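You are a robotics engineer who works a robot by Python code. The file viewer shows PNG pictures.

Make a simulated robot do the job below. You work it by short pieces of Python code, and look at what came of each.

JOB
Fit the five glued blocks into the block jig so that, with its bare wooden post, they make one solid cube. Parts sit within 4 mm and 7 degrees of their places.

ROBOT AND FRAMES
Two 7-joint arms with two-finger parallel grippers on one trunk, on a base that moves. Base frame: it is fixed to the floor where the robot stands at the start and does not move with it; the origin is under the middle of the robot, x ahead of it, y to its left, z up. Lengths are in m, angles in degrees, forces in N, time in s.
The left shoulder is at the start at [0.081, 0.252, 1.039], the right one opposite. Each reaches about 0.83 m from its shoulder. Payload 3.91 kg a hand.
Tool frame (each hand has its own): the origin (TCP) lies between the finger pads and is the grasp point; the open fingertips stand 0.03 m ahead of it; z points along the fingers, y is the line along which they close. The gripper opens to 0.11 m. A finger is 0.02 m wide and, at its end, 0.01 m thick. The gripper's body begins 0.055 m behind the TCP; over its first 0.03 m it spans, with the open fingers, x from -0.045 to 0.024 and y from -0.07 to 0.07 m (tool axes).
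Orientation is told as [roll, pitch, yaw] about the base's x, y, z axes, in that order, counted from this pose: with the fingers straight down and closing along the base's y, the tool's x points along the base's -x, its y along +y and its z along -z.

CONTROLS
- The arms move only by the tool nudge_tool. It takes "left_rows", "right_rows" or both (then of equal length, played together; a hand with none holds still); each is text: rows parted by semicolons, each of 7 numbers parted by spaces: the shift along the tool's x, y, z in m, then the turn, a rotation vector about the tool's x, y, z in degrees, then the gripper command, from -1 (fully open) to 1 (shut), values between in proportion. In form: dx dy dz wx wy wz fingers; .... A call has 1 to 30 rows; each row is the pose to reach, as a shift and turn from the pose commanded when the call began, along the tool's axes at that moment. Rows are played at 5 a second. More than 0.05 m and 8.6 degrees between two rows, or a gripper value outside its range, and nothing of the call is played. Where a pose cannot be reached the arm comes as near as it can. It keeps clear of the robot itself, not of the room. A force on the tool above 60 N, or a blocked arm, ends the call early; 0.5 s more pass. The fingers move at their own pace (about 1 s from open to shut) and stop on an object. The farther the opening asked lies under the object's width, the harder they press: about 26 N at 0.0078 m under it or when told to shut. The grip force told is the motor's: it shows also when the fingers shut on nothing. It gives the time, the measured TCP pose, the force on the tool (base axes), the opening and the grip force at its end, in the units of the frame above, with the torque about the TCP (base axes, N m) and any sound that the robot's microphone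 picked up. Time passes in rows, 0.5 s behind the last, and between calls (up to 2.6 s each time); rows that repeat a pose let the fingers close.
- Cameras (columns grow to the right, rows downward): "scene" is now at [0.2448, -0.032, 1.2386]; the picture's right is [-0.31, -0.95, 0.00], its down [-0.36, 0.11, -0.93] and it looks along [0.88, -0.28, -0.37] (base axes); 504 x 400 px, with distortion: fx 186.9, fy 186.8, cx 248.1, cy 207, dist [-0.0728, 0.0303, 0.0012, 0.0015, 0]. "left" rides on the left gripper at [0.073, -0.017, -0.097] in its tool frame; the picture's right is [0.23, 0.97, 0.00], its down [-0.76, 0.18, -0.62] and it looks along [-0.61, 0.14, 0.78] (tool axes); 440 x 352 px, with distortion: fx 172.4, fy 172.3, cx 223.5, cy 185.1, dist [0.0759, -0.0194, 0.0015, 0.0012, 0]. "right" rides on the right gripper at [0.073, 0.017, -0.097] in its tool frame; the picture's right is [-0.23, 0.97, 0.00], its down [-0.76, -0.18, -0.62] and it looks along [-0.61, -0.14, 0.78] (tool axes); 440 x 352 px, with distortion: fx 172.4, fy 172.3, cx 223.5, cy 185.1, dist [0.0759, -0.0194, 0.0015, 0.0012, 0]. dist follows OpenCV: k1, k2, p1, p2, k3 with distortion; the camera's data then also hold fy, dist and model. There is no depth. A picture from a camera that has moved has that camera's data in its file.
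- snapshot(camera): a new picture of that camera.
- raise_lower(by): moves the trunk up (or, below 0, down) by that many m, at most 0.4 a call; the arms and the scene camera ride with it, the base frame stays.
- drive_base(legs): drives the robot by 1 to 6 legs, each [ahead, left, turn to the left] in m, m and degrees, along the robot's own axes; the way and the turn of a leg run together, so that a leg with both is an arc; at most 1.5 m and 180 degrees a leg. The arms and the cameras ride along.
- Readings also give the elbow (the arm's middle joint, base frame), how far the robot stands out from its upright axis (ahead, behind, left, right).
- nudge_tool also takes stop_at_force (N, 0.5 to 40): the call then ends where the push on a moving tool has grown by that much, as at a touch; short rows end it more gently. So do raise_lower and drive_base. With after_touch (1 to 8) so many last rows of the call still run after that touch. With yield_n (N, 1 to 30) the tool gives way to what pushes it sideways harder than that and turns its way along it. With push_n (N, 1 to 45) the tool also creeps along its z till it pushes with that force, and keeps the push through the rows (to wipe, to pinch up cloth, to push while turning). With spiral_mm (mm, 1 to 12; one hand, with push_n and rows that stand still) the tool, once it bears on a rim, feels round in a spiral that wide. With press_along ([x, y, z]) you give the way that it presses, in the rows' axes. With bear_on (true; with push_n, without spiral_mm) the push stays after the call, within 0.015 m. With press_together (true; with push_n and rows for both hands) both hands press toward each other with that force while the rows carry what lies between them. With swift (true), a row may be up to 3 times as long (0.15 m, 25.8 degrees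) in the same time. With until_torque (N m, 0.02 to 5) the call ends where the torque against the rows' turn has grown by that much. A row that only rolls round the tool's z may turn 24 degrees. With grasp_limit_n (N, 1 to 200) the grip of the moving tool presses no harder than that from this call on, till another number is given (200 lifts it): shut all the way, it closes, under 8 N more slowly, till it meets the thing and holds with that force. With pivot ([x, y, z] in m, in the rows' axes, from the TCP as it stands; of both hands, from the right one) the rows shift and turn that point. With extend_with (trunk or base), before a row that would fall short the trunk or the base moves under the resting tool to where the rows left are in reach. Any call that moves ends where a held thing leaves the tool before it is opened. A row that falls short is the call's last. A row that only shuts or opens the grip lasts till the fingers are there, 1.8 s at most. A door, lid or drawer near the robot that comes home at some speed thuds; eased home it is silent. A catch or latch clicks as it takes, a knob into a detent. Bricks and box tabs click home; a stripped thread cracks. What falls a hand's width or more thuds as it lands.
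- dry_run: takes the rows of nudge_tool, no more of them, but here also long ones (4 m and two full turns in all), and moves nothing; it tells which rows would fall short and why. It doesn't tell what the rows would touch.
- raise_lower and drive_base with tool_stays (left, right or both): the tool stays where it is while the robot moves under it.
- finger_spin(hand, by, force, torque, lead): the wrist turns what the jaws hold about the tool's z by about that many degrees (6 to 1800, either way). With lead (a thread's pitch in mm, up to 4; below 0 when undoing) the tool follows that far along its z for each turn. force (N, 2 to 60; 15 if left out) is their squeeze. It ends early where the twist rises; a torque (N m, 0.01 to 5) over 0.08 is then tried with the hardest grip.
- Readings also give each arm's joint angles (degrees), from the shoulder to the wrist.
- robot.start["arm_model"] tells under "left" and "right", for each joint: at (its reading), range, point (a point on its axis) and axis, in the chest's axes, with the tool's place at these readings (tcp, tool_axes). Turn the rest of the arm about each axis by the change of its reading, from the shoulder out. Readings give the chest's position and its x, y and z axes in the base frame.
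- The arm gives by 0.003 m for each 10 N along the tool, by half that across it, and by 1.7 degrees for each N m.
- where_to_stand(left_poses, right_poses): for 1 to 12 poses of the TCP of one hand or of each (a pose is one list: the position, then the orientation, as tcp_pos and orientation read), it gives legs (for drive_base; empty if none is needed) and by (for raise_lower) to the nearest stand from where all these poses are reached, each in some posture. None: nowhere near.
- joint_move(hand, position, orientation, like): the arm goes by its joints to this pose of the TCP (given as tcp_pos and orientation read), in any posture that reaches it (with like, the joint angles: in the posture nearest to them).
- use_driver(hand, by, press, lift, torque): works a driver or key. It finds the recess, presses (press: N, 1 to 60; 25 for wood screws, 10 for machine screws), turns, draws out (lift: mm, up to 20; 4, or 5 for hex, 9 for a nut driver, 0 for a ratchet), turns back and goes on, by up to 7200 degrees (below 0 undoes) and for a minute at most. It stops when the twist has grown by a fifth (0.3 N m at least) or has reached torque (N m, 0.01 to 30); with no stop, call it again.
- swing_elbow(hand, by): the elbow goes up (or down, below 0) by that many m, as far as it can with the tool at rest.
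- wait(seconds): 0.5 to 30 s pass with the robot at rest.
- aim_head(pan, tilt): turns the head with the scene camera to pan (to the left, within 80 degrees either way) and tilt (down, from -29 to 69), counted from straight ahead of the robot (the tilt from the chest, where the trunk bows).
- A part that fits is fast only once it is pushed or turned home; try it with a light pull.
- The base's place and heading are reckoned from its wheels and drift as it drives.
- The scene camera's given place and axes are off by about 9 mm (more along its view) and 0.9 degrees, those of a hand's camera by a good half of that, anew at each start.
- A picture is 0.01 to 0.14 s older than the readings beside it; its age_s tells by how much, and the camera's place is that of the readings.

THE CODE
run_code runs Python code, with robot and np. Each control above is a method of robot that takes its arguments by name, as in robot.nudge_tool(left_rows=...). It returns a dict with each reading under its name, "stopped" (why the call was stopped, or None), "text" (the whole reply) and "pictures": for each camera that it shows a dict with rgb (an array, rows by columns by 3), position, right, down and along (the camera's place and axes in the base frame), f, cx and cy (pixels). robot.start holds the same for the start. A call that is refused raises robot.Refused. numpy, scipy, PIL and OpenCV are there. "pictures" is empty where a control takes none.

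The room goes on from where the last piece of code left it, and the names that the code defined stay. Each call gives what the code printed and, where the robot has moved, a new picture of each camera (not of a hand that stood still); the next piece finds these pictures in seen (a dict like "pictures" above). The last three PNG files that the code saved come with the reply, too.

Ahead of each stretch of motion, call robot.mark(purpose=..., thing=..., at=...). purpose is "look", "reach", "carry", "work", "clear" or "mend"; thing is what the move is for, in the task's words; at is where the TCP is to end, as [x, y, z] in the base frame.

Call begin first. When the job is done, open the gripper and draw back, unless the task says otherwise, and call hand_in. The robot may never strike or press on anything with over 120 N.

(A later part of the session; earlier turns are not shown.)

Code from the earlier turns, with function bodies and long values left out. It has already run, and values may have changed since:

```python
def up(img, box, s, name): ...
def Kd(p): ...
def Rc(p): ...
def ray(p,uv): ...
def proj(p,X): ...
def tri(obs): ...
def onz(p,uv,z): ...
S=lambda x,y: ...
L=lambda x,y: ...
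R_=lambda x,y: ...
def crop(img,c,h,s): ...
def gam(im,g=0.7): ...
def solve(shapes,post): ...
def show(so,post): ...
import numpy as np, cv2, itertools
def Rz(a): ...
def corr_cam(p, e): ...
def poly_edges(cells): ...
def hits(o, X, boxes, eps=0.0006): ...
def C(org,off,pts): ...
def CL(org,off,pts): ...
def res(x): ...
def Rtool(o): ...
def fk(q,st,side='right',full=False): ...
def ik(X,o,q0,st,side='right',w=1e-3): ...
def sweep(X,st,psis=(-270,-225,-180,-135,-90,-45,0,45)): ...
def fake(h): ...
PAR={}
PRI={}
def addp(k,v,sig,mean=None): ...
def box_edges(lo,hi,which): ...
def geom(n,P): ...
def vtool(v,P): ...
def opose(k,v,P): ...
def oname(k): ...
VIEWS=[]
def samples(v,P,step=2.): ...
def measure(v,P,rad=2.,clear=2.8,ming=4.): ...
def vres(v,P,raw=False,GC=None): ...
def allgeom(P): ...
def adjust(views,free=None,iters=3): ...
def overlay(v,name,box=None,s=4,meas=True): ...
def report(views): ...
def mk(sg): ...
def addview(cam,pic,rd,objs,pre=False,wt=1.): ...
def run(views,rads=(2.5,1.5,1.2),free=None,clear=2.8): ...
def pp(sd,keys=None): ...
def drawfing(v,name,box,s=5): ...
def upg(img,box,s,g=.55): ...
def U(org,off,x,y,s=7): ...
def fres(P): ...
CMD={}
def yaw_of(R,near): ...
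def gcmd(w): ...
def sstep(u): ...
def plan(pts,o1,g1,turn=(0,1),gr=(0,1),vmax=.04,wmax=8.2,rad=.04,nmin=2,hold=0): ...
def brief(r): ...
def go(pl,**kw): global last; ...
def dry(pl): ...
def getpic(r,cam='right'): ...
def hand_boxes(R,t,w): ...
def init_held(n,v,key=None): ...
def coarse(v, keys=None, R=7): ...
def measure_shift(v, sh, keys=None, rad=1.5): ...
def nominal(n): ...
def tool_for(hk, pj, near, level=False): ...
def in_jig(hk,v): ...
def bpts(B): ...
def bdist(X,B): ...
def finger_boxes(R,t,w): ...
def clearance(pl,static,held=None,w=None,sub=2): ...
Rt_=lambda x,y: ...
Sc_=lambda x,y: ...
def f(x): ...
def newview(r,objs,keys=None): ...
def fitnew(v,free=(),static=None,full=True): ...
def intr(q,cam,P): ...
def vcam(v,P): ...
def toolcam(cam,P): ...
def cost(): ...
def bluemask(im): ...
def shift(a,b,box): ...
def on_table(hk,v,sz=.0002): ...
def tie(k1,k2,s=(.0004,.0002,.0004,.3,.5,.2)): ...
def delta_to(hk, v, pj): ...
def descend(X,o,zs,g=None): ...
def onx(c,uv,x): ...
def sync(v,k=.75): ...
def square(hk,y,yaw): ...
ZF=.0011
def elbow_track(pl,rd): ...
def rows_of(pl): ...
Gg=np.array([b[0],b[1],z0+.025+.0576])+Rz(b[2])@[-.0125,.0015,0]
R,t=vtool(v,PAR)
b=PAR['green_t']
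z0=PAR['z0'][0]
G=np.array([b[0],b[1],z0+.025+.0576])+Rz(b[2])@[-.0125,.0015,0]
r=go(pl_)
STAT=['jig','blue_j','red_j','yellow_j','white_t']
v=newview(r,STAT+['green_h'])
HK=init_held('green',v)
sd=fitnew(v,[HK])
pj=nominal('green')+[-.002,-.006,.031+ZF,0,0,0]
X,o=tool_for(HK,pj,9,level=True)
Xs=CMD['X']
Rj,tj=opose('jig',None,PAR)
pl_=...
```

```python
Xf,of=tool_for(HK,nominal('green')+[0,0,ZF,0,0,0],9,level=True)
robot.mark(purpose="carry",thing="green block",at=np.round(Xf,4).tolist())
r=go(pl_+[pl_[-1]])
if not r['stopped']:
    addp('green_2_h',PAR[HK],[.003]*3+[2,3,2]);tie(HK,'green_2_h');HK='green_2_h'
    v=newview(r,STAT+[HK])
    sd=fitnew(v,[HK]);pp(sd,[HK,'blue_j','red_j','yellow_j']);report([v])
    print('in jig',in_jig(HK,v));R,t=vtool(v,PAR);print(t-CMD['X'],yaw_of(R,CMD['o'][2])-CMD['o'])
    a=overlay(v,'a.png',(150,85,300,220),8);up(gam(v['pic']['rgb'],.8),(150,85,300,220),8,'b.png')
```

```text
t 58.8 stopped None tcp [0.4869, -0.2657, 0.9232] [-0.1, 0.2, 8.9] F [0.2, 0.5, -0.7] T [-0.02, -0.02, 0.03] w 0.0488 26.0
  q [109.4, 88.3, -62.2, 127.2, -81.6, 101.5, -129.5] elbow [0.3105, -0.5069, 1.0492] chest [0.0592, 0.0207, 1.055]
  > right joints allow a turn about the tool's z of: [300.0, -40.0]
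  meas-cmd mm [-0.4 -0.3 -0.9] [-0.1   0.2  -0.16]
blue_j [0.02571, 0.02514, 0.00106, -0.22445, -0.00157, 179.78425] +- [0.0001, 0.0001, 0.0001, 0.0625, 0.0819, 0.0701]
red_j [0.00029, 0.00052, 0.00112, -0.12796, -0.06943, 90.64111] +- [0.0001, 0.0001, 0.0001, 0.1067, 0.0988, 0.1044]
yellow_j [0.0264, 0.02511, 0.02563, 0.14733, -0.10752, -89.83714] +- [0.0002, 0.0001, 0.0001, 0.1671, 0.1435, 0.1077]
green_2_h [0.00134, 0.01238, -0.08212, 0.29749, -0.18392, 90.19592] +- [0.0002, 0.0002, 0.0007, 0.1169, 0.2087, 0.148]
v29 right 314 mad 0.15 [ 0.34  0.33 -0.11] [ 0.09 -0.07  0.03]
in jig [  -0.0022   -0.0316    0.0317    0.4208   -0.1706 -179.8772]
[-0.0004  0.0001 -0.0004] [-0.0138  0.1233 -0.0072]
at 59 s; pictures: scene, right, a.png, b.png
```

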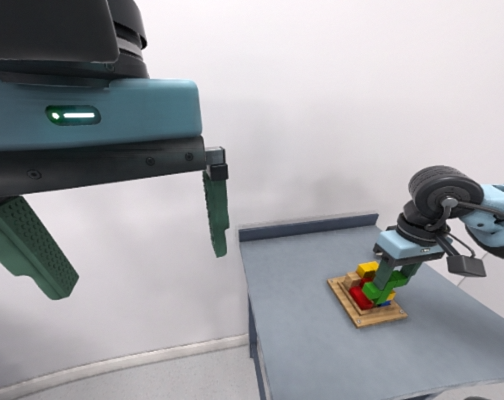

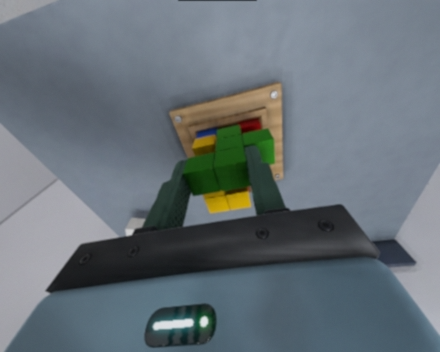

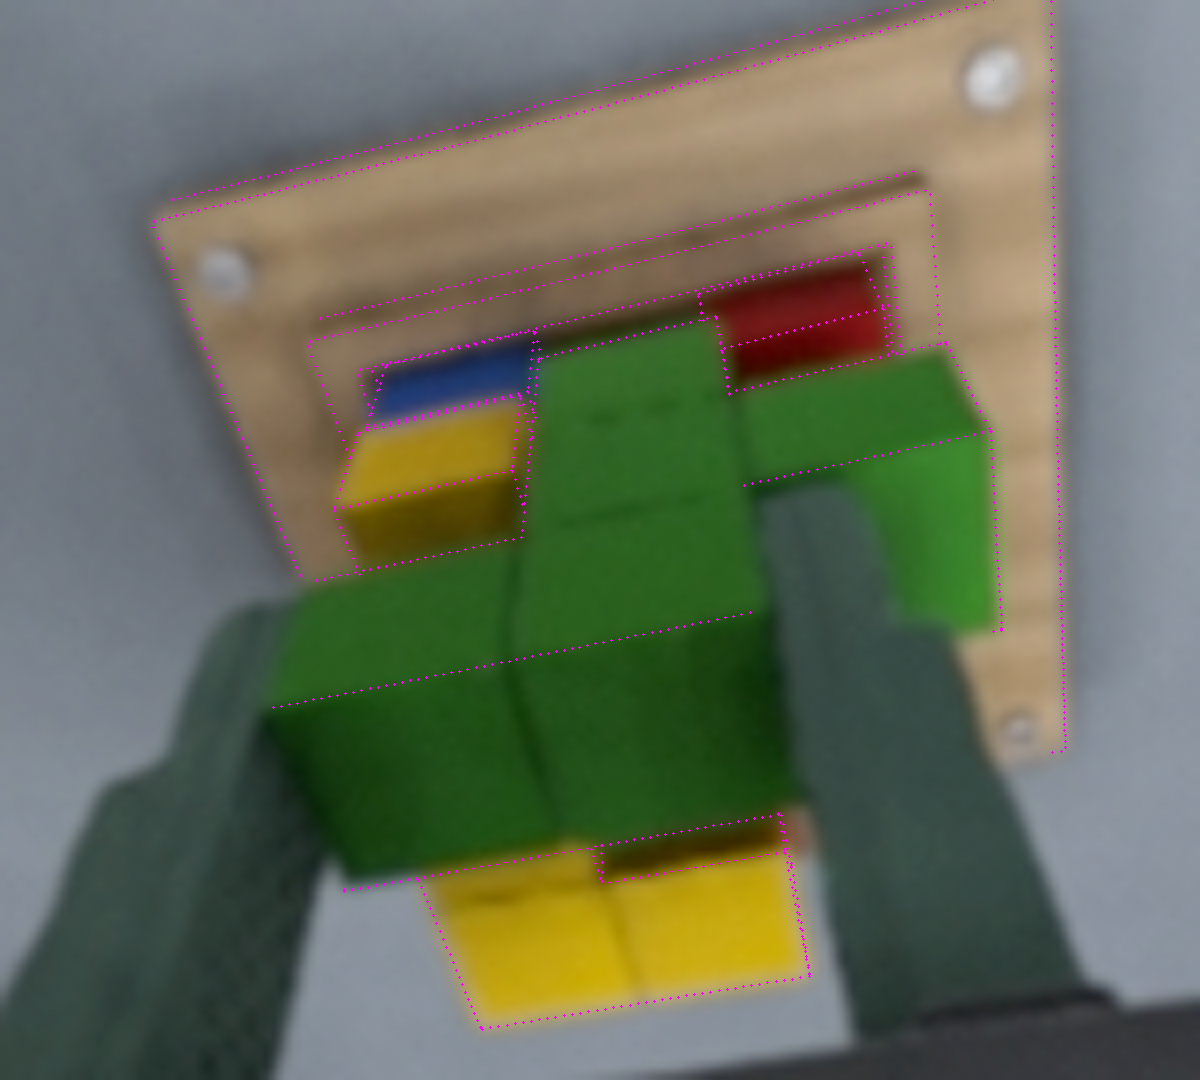

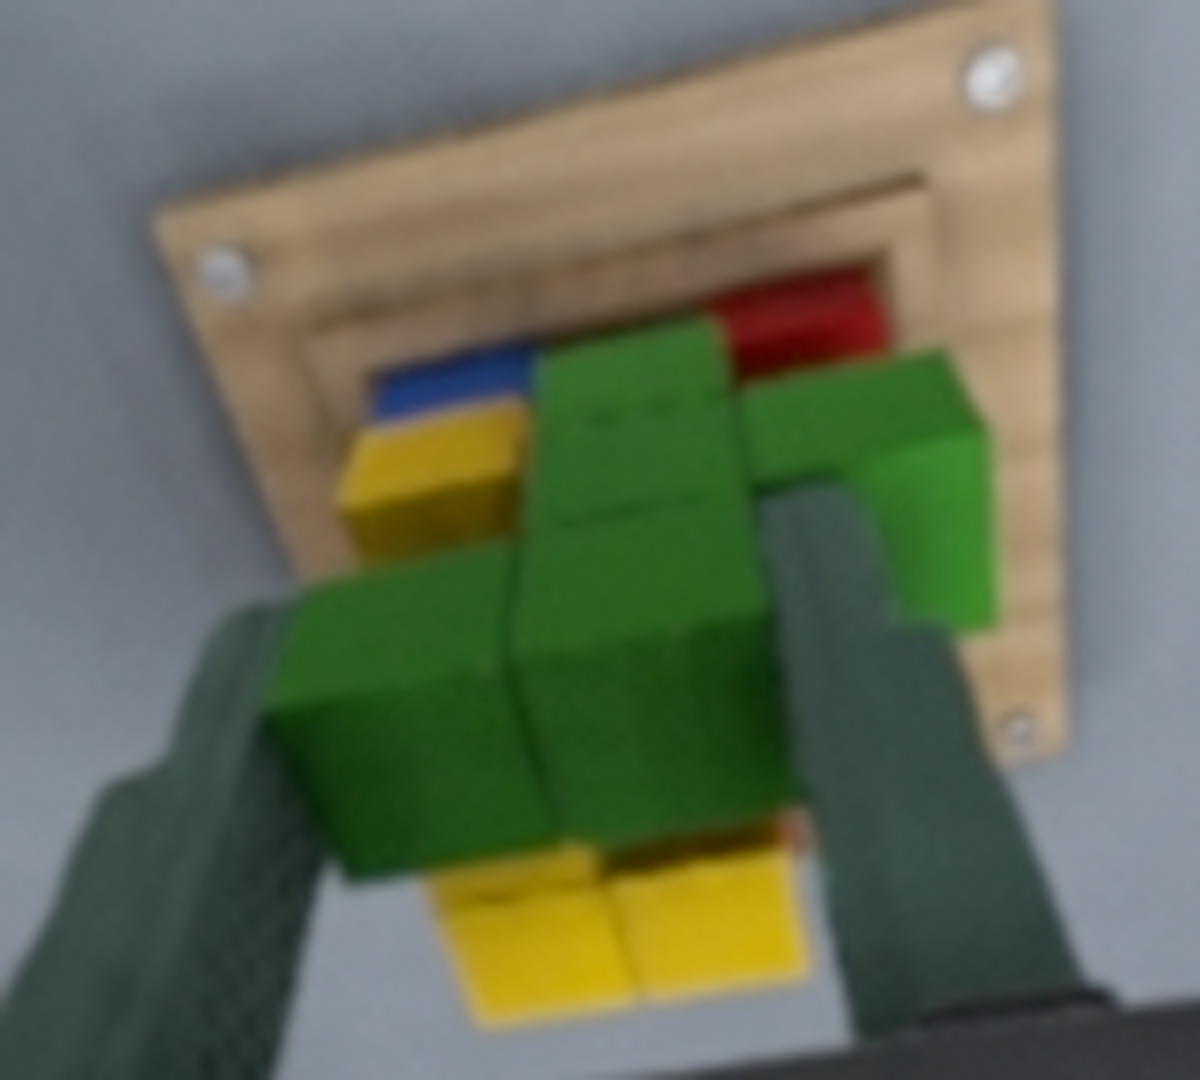

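```python
X,o=delta_to(HK,v,nominal('green')+[.00055,-.0005,ZF,0,0,0]);print(X,o,X-CMD['X'])
Rj,tj=opose('jig',None,PAR)
prof=[(-.0008,-.004,.0298),(0,-.0028,.0282),(0,-.0022,.0262),(0,-.0018,.024),(0,-.0013,.0212),(0,-.0007,.018),(0,-.0002,.0148),(0,0,.0118),(0,0,.009),(0,0,.0062),(0,0,.0036),(0,0,.0014),(0,0,0),(0,0,-.0006),(0,0,-.0006)]
pl_=[(X+Rj@np.array(d),o.copy(),1.) for d in prof]
r=go(pl_,stop_at_force=4)
v=newview(r,STAT+[HK])
sd=fitnew(v,[]);print('in jig',in_jig(HK,v));report([v])
a=overlay(v,'a.png',(140,75,300,220),7)
```

```text
[ 0.4938 -0.2672  0.8935] [0.     0.     8.9347] [ 0.0065 -0.0018 -0.0306]
t 62.0 stopped None tcp [0.4939, -0.2671, 0.8934] [0.0, 0.1, 8.9] F [0.0, 0.1, -0.1] T [-0.01, -0.01, 0.01] w 0.0488 26.2
  q [105.6, 88.9, -64.5, 126.9, -85.6, 96.5, -130.9] elbow [0.3103, -0.5067, 1.0458] chest [0.0591, 0.0208, 1.0551]
  > right joints allow a turn about the tool's z of: [300.0, -40.0]
  meas-cmd mm [0.1 0.1 0.5] [ 0.    0.1  -0.03]
in jig [  0.0006  -0.0251   0.0007   0.28    -0.0073 179.8359]
v30 right 354 mad 0.15 [-0.38 -0.38 -0.55] [-0.07 -0.1  -0.06]
at 62 s; pictures: scene, right, a.png
```

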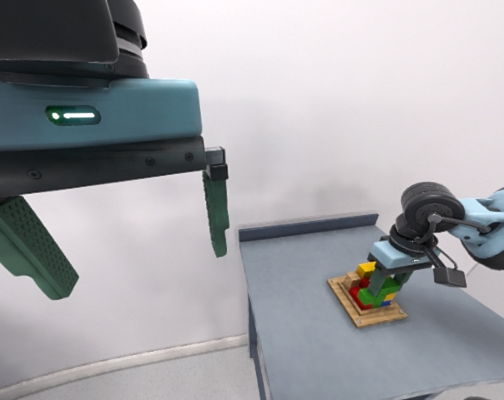

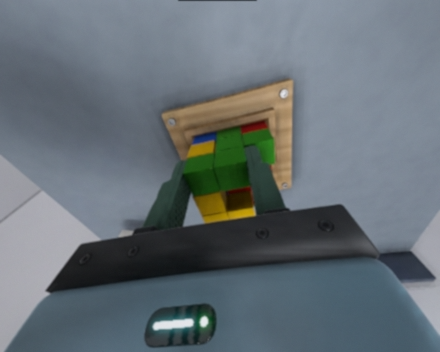

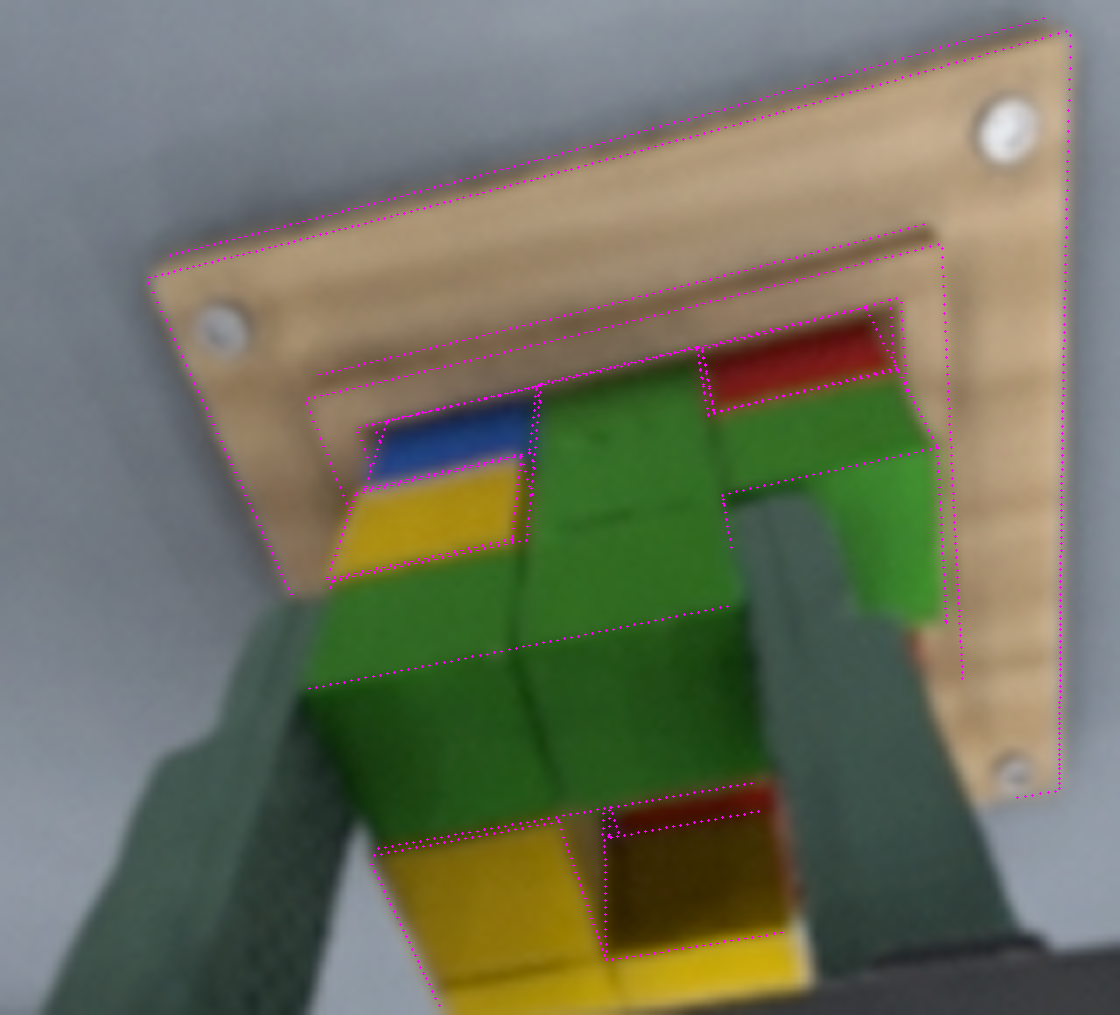

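```python
c=in_jig(HK,v)
addp('green_j',np.r_[c[0],c[1]-.0005,.001,0,0,c[5]],[.001,.001,.0004,.5,.4,1.])
STAT=['jig','blue_j','red_j','yellow_j','green_j','white_t']
X=CMD['X']+Rj@[0,-.0006,-.0003];o=CMD['o'].copy();g=gcmd(.062)
robot.mark(purpose="clear",thing="green block",at=np.round(X+[0,0,.042],4).tolist())
r=go([(X,o,1.),(X,o,g),(X+[0,0,.008],o,g),(X+[0,0,.024],o,g),(X+[0,0,.042],o,g)])
v_a=newview(r,STAT);PRI[v_a['key']]=(np.zeros(6),np.array([.0015]*3+[.004]*3))
fitnew(v_a,['green_j'],full=False);print(PAR['green_j'])
b=PAR['white_t'];z0=PAR['z0'][0];print(b)
ow=np.array([0,0,b[2]+90]);Gw=np.array([b[0],b[1],z0+.0576])+Rz(b[2])@[0,.0015,0]
pl_=plan([CMD['X']+[.025,-.02,.012],Gw+[-.03,.025,.078],Gw+[0,0,.042]],ow,gcmd(.1),turn=(.1,.8),gr=(.1,.6),rad=.04,hold=1)
clearance(pl_,STAT)
robot.mark(purpose="reach",thing="white block",at=np.round(Gw,4).tolist())
r=go(pl_)
v=newview(r,STAT)
sd=fitnew(v,['white_t']);pp(sd,['white_t','green_j','yellow_j','red_j','blue_j','z0','jig']);report(VIEWS[-2:])
R,t=vtool(v,PAR);print(t-CMD['X'],yaw_of(R,CMD['o'][2])-CMD['o'])
a=overlay(v,'a.png',(130,0,440,230),4);a=overlay(v_a,'b.png',(140,65,300,215),7)
```

```text
t 63.7 stopped None tcp [0.494, -0.268, 0.9334] [0.0, 0.1, 8.9] F [-0.6, 0.2, 0.7] T [0.01, -0.03, 0.02] w 0.0616 0.1
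  q [109.0, 87.5, -59.8, 125.6, -81.1, 103.3, -130.2] elbow [0.3148, -0.5078, 1.0477] chest [0.0591, 0.0208, 1.055]
  > right joints allow a turn about the tool's z of: [300.0, -40.0]
  meas-cmd mm [ 0.8 -0.7 -1.2] [ 0.    0.1  -0.03]
[  0.0002  -0.0254   0.0012   0.2364  -0.2515 179.7138]
[   0.6472   -0.3964 -105.734 ]
clearance mm (piece|fingers): -|21.2g -|25.9g -|28.0y -|26.4y -|37.9y -|43.4w -|30.1w -|25.4w -|24.2w -|24.2w
t 65.8 stopped None tcp [0.6476, -0.3967, 0.8964] [-0.1, 0.1, -15.5] F [0.8, 0.3, 0.5] T [-0.04, -0.02, 0.0] w 0.1006 0.1
  q [106.0, 78.3, -61.6, 81.4, -95.2, 101.0, -142.9] elbow [0.3579, -0.4807, 1.0326] chest [0.0581, 0.0215, 1.057]
  > right joints allow a turn about the tool's z of: [310.0, -30.0]
  meas-cmd mm [-1.   0.1 -2.3] [-0.1   0.1   0.23]
z0 [0.79908] +- [0.0007]
jig [0.51775, -0.25009, -80.88499] +- [0.0002, 0.0002, 0.0476]
white_t [0.64717, -0.39648, -105.70962] +- [0.0003, 0.0003, 0.0662]
blue_j [0.02569, 0.02514, 0.00107, -0.16907, -0.00549, 179.78577] +- [0.0001, 0.0001, 0.0001, 0.0613, 0.0818, 0.0694]
red_j [0.00031, 0.00045, 0.00112, -0.15193, 0.05614, 90.55575] +- [0.0001, 0.0001, 0.0001, 0.1051, 0.0936, 0.1002]
yellow_j [0.02644, 0.02513, 0.02557, 0.19233, -0.09768, -89.78115] +- [0.0001, 0.0001, 0.0001, 0.1439, 0.1172, 0.0958]
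green_j [0.00017, -0.02539, 0.0012, 0.23295, -0.24491, 179.71588] +- [0.0002, 0.0002, 0.0003, 0.1935, 0.212, 0.1853]
v31 right 285 mad 0.16 [-1.07 -0.41 -0.03] [ 0.06 -0.4   0.05]
v32 right 150 mad 0.17 [ 0.64  0.28 -0.51] [0.04 0.25 0.02]
[ 0.0004  0.0012 -0.002 ] [-0.1193  0.3335  0.2579]
at 66 s; pictures: scene, right, a.png, b.png
```

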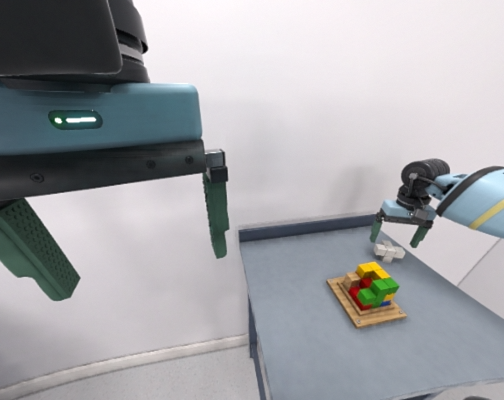

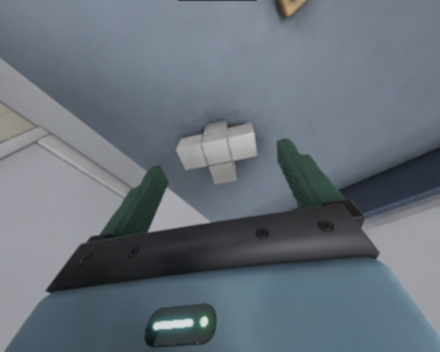

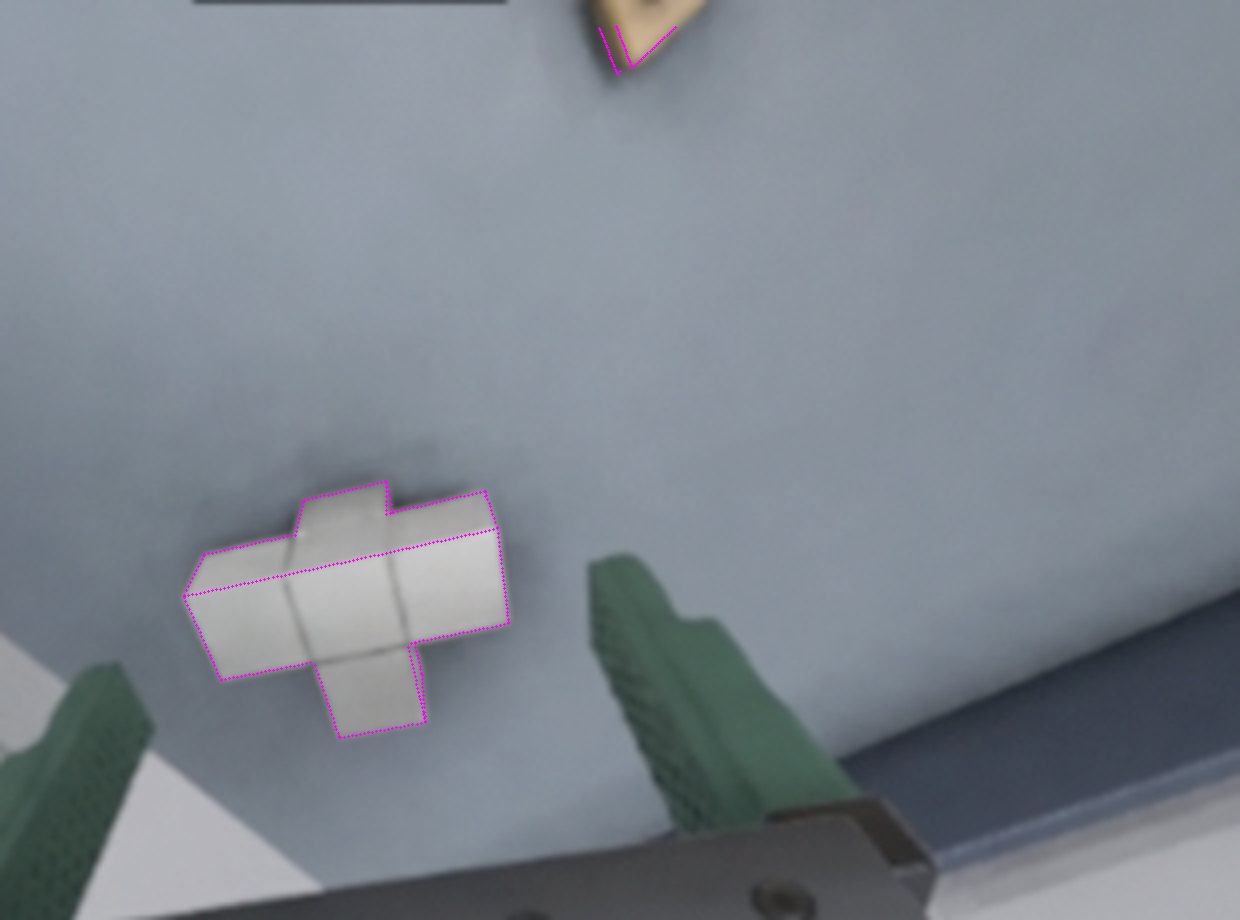

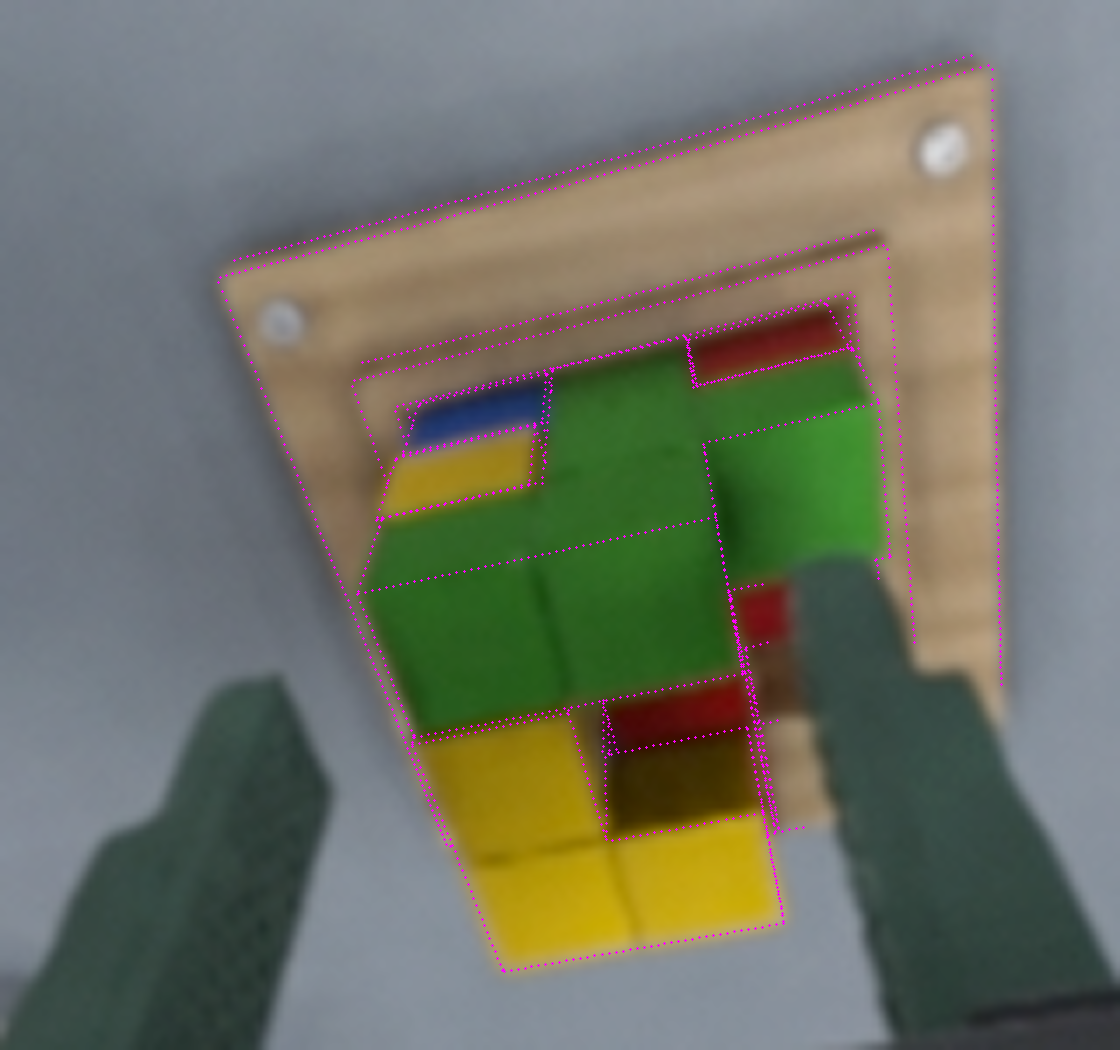

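```python
sync(v,.6)
b=PAR['white_t'];z0=PAR['z0'][0]
o=np.array([0,0,b[2]+90]);G=np.array([b[0],b[1],z0+.0576])+Rz(b[2])@[0,.001,0]
pl_=plan([G],o,gcmd(.088),vmax=.02,turn=(0,.5),vend=.006)
pl_+=[(G,o,1.),(G,o,1.)]
print(len(pl_),G)
r=go(pl_)
STAT=['jig','blue_j','red_j','yellow_j','green_j']
v=newview(r,STAT+['white_h']);HK=init_held('white',v);print(PAR[HK])
square(HK,0,-90);on_table(HK,v);PAR[HK][1]=0
sd=run([v],(3,2,1.5,1.3),free=[HK,v['key']]);pp(sd,[HK]);report([v])
a=overlay(v,'a.png',(140,95,300,225),7)
```

```text
sync [ 0.41  1.18 -2.01] [-0.12  0.33  0.26]
6 [ 0.6481 -0.3967  0.8567]
t 67.9 stopped None tcp [0.6473, -0.3978, 0.858] [0.0, -0.2, -16.0] F [0.8, 0.8, -0.7] T [0.01, 0.02, 0.0] w 0.0737 26.5
  q [101.0, 79.3, -63.1, 82.4, -94.9, 94.2, -142.3] elbow [0.3525, -0.4802, 1.0238] chest [0.0582, 0.0215, 1.057]
  > right_mean force: [0.07, -0.07, 0.52]
  > right joints allow a turn about the tool's z of: [310.0, -30.0]
  meas-cmd mm [-0.8 -1.1  1.3] [ 0.   -0.2  -0.29]
[ -0.0015   0.0008  -0.0578  -0.274   -0.0256 -89.784 ]
white_h [-0.00107, -6e-05, -0.05791, 0.14809, -0.06864, -89.70164] +- [0.0001, 0.0001, 0.0002, 0.0883, 0.134, 0.1092]
v33 right 146 mad 0.20 [0.   0.   0.07] [ 0.08  0.2  -0.  ]
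at 68 s; pictures: scene, right, a.png
```

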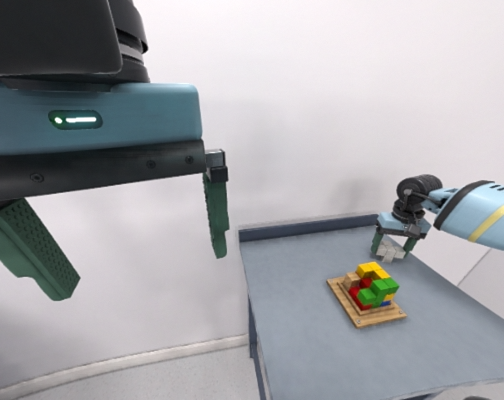

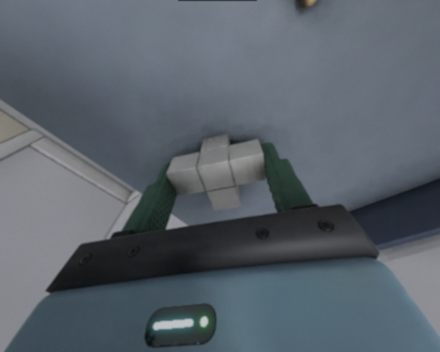

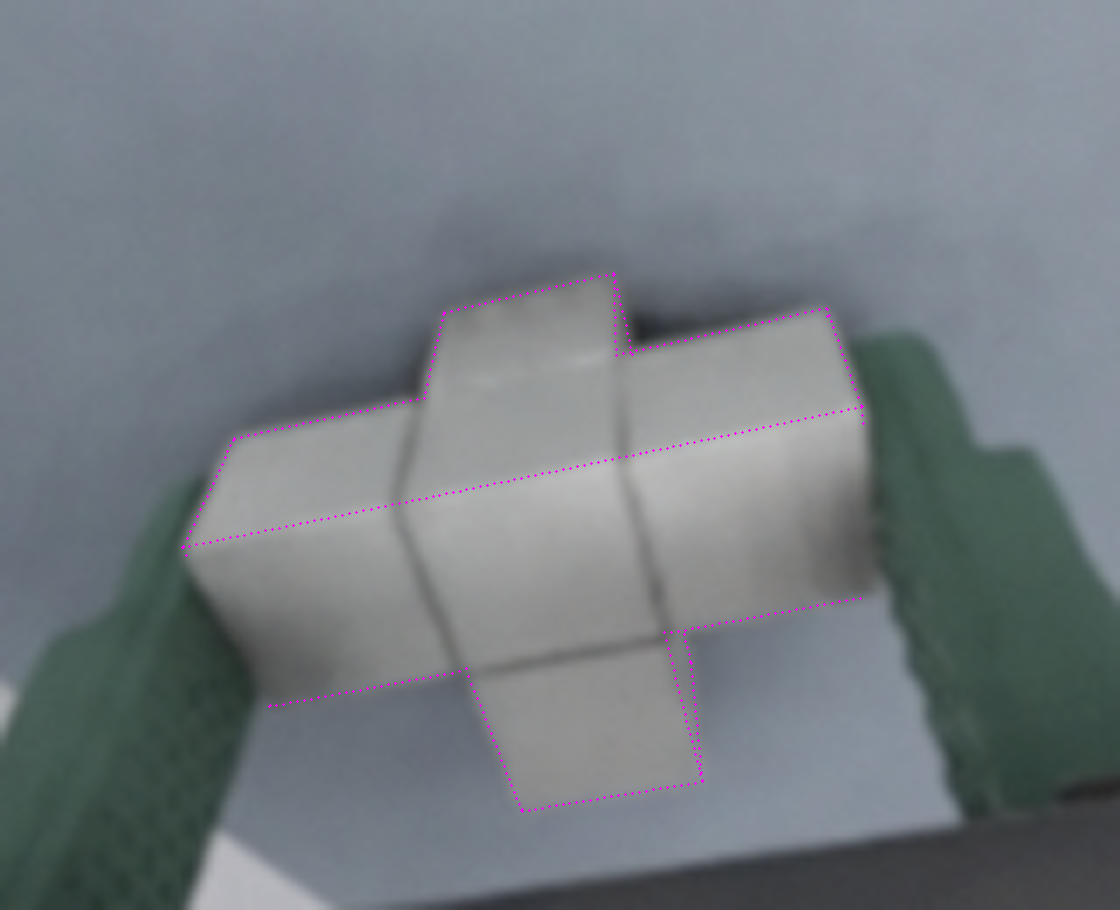

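```python
ZW=.0006
pj=nominal('white')+[-.005,0,.031+ZW,0,0,0]
X,o=tool_for(HK,pj,-81,level=True);print(X,o,CMD['o'])
Xs=CMD['X'];Rj,tj=opose('jig',None,PAR)
pl_=plan([Xs+[-.006,.006,.112],X+Rj@[-.005,0,.042],X],o,1.,turn=(.12,.72),rad=.03,hold=1,wmax=7.5,vmax=.035)
clearance(pl_,STAT,HK,.0737);print(len(pl_));elbow_track(pl_,r)
Xf,of=tool_for(HK,nominal('white')+[0,0,ZW,0,0,0],-81,level=True)
robot.mark(purpose="carry",thing="white block",at=np.round(Xf,4).tolist())
```

```text
[ 0.5132 -0.2215  0.9245] [  0.       0.     -81.1834] [  0.       0.     -15.7096]
clearance mm (piece|fingers): 78.0j|77.6j 84.3j|84.8j 97.0j|101.8j 107.6j|116.3y 112.1y|120.6y 93.2y|109.1y 72.5y|95.3y 51.6y|77.5y 33.0y|61.5y 24.8y|53.1y 24.6y|52.0g 24.4y|51.5g 19.0g|46.1g 8.0g|24.0g 6.8g|14.3g 6.2g|11.8g 6.2g|11.8g
17
[[0.35, -0.48, 1.03], [0.36, -0.48, 1.04], [0.36, -0.48, 1.04], [0.36, -0.48, 1.04], [0.35, -0.48, 1.04], [0.36, -0.48, 1.04], [0.37, -0.47, 1.04], [0.36, -0.48, 1.03], [0.36, -0.48, 1.03]] [0.36, -0.48, 1.03] [107.  78. -59. 123. -85. 105. -34.] 1.3157093505608579e-08
at 68 s; pictures: none, as the robot has not moved
```

```python
r=go(pl_)
if not r['stopped']:
    addp('white_2_h',PAR[HK],[.003]*3+[2,3,2]);tie(HK,'white_2_h');HK='white_2_h'
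    v=newview(r,STAT+[HK])
    sd=fitnew(v,[HK]);pp(sd,[HK,'blue_j','red_j','yellow_j','green_j','postoff']);report([v])
    print('in jig',in_jig(HK,v));R,t=vtool(v,PAR);print(t-CMD['X'],yaw_of(R,CMD['o'][2])-CMD['o'])
    a=overlay(v,'a.png',(140,85,300,225),8);up(gam(v['pic']['rgb'],.8),(140,85,300,225),8,'b.png')
```

```text
t 71.5 stopped None tcp [0.5136, -0.2218, 0.9233] [0.1, 0.1, -81.2] F [0.7, 0.7, 0.1] T [-0.01, -0.02, 0.03] w 0.0737 25.9
  q [106.4, 77.8, -59.1, 122.9, -84.9, 104.0, -34.0] elbow [0.3598, -0.4796, 1.0373] chest [0.0587, 0.0199, 1.0598]
  > right joints allow a turn about the tool's z of: [200.0, -130.0]
  meas-cmd mm [ 0.4 -0.3 -1.2] [ 0.1   0.1  -0.02]
postoff [5e-05, 8e-05] +- [0.0, 0.0]
blue_j [0.0257, 0.02513, 0.00107, -0.17037, -0.00445, 179.78027] +- [0.0001, 0.0001, 0.0001, 0.0613, 0.0818, 0.0693]
red_j [0.00019, 0.00049, 0.00108, 0.02406, 0.02261, 90.63204] +- [0.0001, 0.0001, 0.0001, 0.0999, 0.0934, 0.0961]
yellow_j [0.02646, 0.02512, 0.02558, 0.18554, -0.10217, -89.79328] +- [0.0001, 0.0001, 0.0001, 0.1411, 0.1143, 0.0935]
green_j [0.00037, -0.02533, 0.00102, 0.30528, -0.1666, 179.64294] +- [0.0002, 0.0001, 0.0002, 0.1697, 0.1768, 0.1508]
white_2_h [-0.00125, -0.0, -0.05749, 0.38528, -0.00799, -89.67204] +- [0.0002, 0.0001, 0.0007, 0.1157, 0.2057, 0.1403]
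v34 right 320 mad 0.23 [-0.19  0.41  0.32] [-0.18 -0.05 -0.13]
in jig [ -0.0306   0.0003   0.0567   0.4483   0.0975 -90.1135]
[ 0.0001  0.0005 -0.0004] [ 0.1059 -0.0625 -0.1471]
at 72 s; pictures: scene, right, a.png, b.png
```

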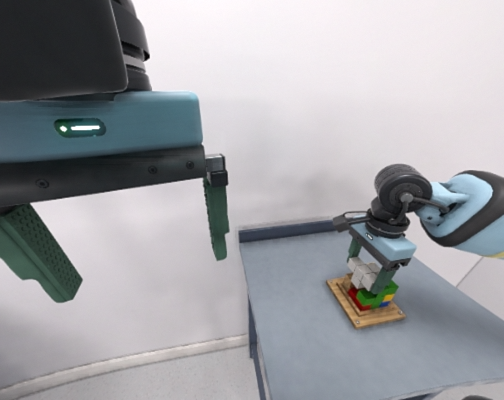

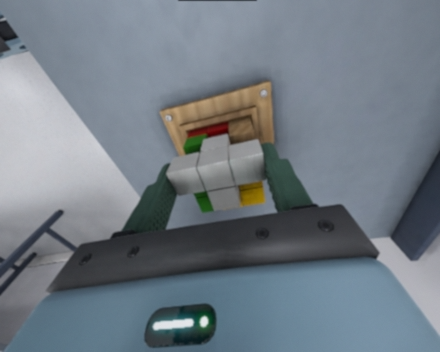

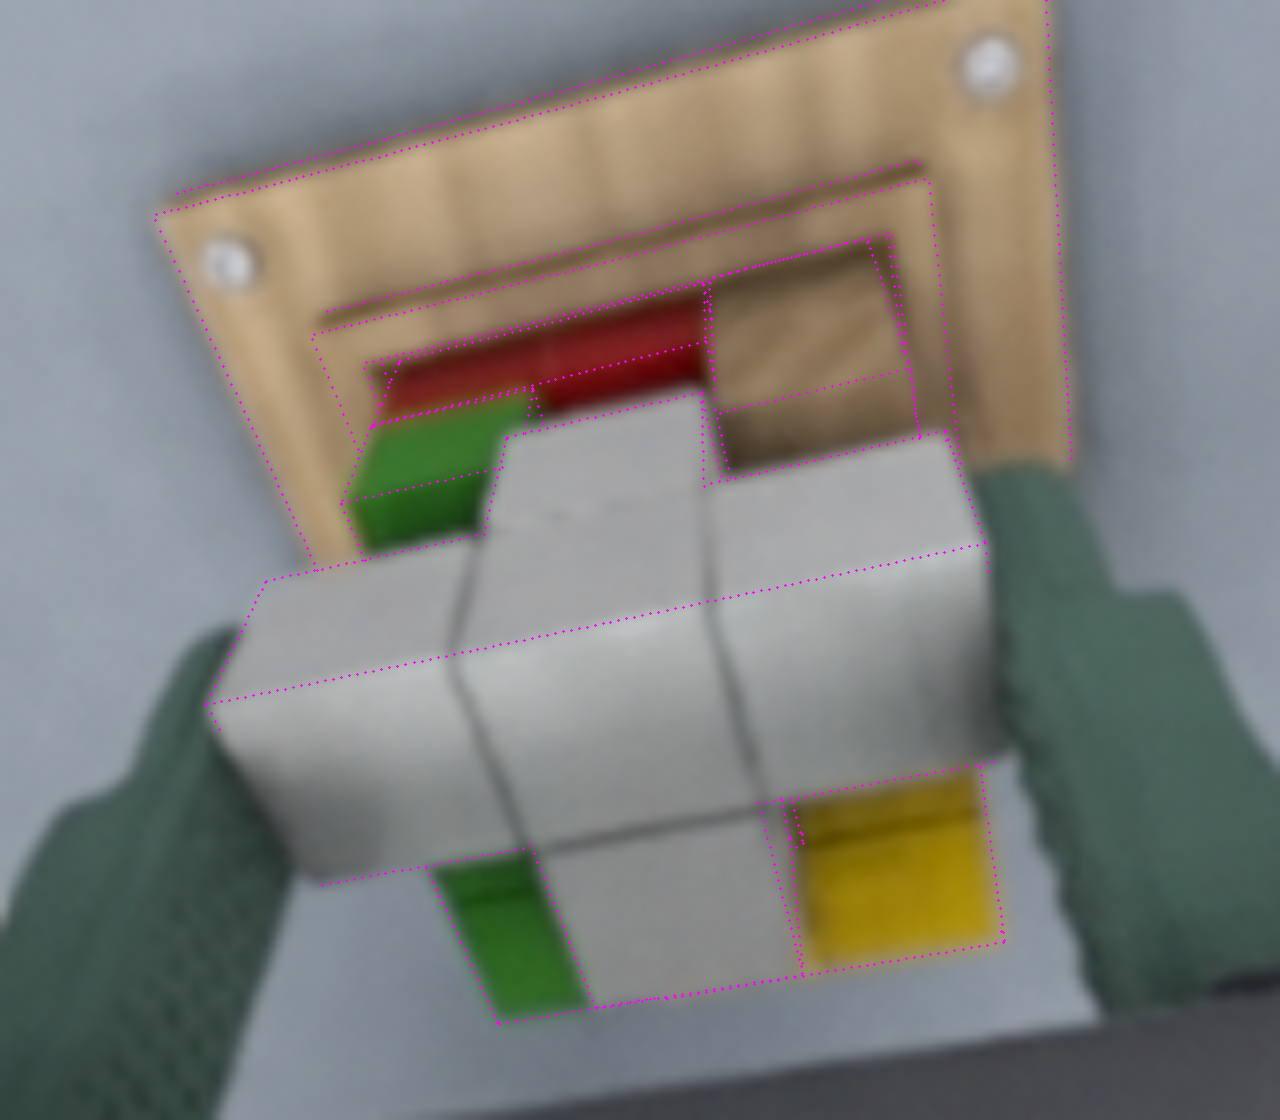

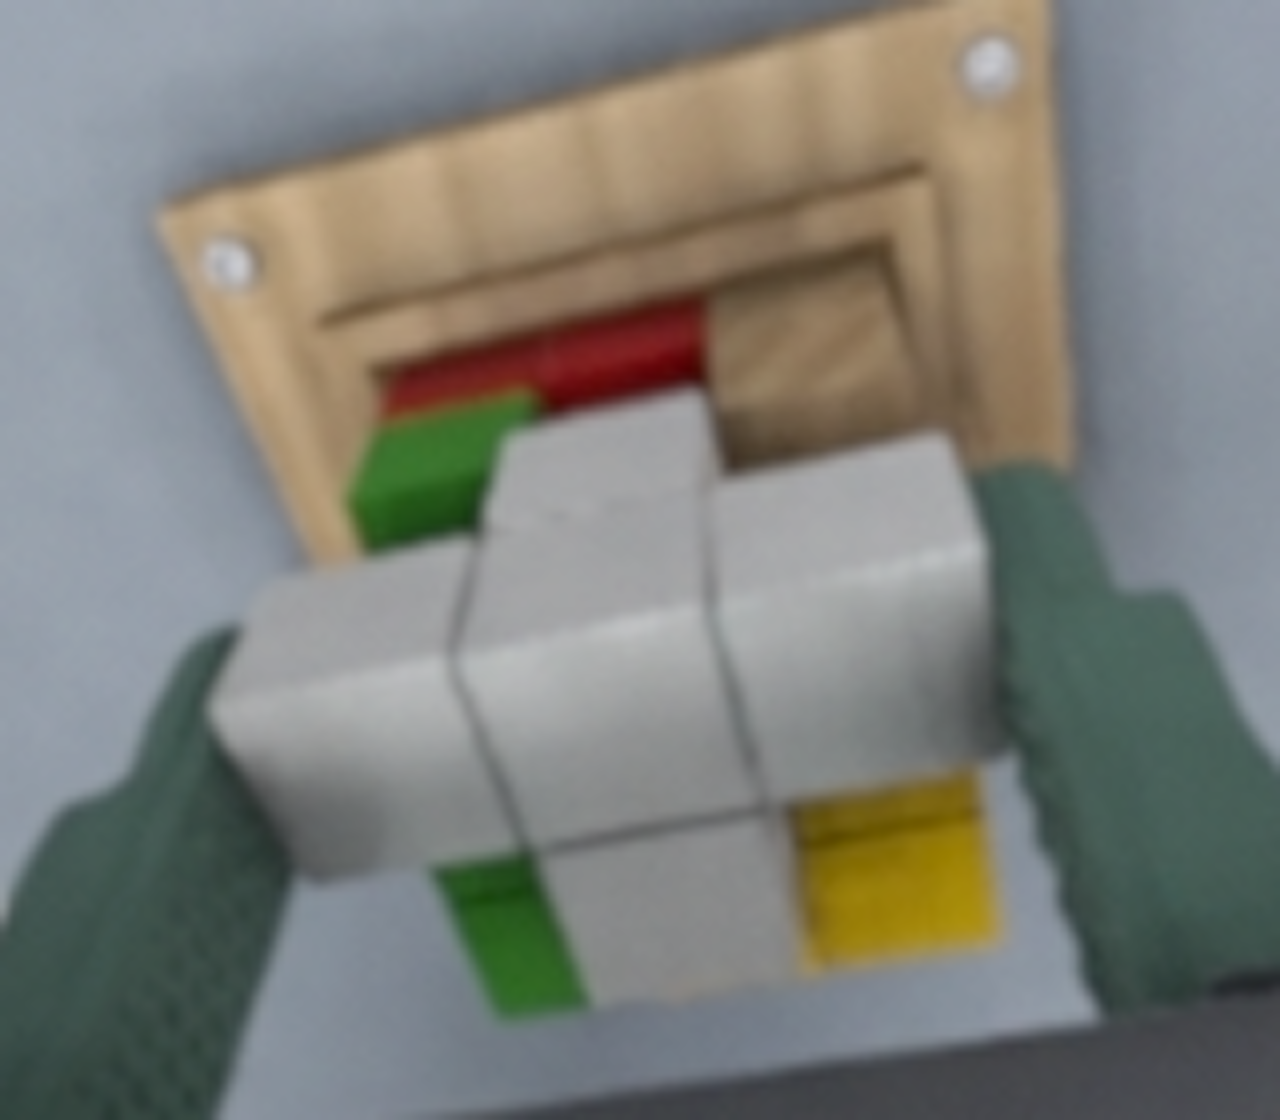

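```python
X,o=delta_to(HK,v,nominal('white')+[0,.0001,ZW,0,0,0]);print(X,o,X-CMD['X'])
Rj,tj=opose('jig',None,PAR)
prof=[(-.0048,0,.029),(-.0044,0,.0268),(-.004,0,.0246),(-.0036,0,.0222),(-.003,0,.019),(-.0022,0,.0155),(-.0014,0,.012),(-.0007,0,.0088),(-.0002,0,.0058),(0,0,.0032),(0,0,.0012),(0,0,0),(0,0,-.0006),(0,0,-.0006)]
pl_=[(X+Rj@np.array(d),o.copy(),1.) for d in prof]
r=go(pl_,stop_at_force=4)
v=newview(r,STAT+[HK])
sd=fitnew(v,[]);print('in jig',in_jig(HK,v));report([v])
a=overlay(v,'a.png',(130,75,300,225),7)
```

```text
[ 0.5139 -0.2271  0.8934] [  0.       0.     -81.0698] [ 0.0007 -0.0056 -0.0311]
t 73.1 stopped stopped in row 5 (right hand): the force on the tool changed by as much as was asked; the commanded pose now lies on the row's line, as far along as the tool got tcp [0.5133, -0.2238, 0.9195] [0.1, 0.0, -81.2] F [-0.1, 0.3, 0.7] T [-0.04, 0.01, 0.01] w 0.0737 26.2
  q [105.5, 78.3, -59.2, 123.1, -85.4, 103.2, -34.6] elbow [0.3575, -0.4811, 1.035] chest [0.0585, 0.0201, 1.0598]
  > right joints allow a turn about the tool's z of: [200.0, -130.0]
  > stopped in row 5 (right hand): the force on the tool changed by as much as was asked; the commanded pose now lies on the row's line, as far along as the tool got
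  meas-cmd mm [-0.6  3.3 26.7] [ 0.1   0.   -0.13]
in jig [ -0.0282  -0.0003   0.0512   0.6104   0.1516 -90.035 ]
v35 right 307 mad 0.25 [-0.27  0.27 -0.17] [-0.19 -0.04 -0.11]
at 73 s; pictures: scene, right, a.png
```

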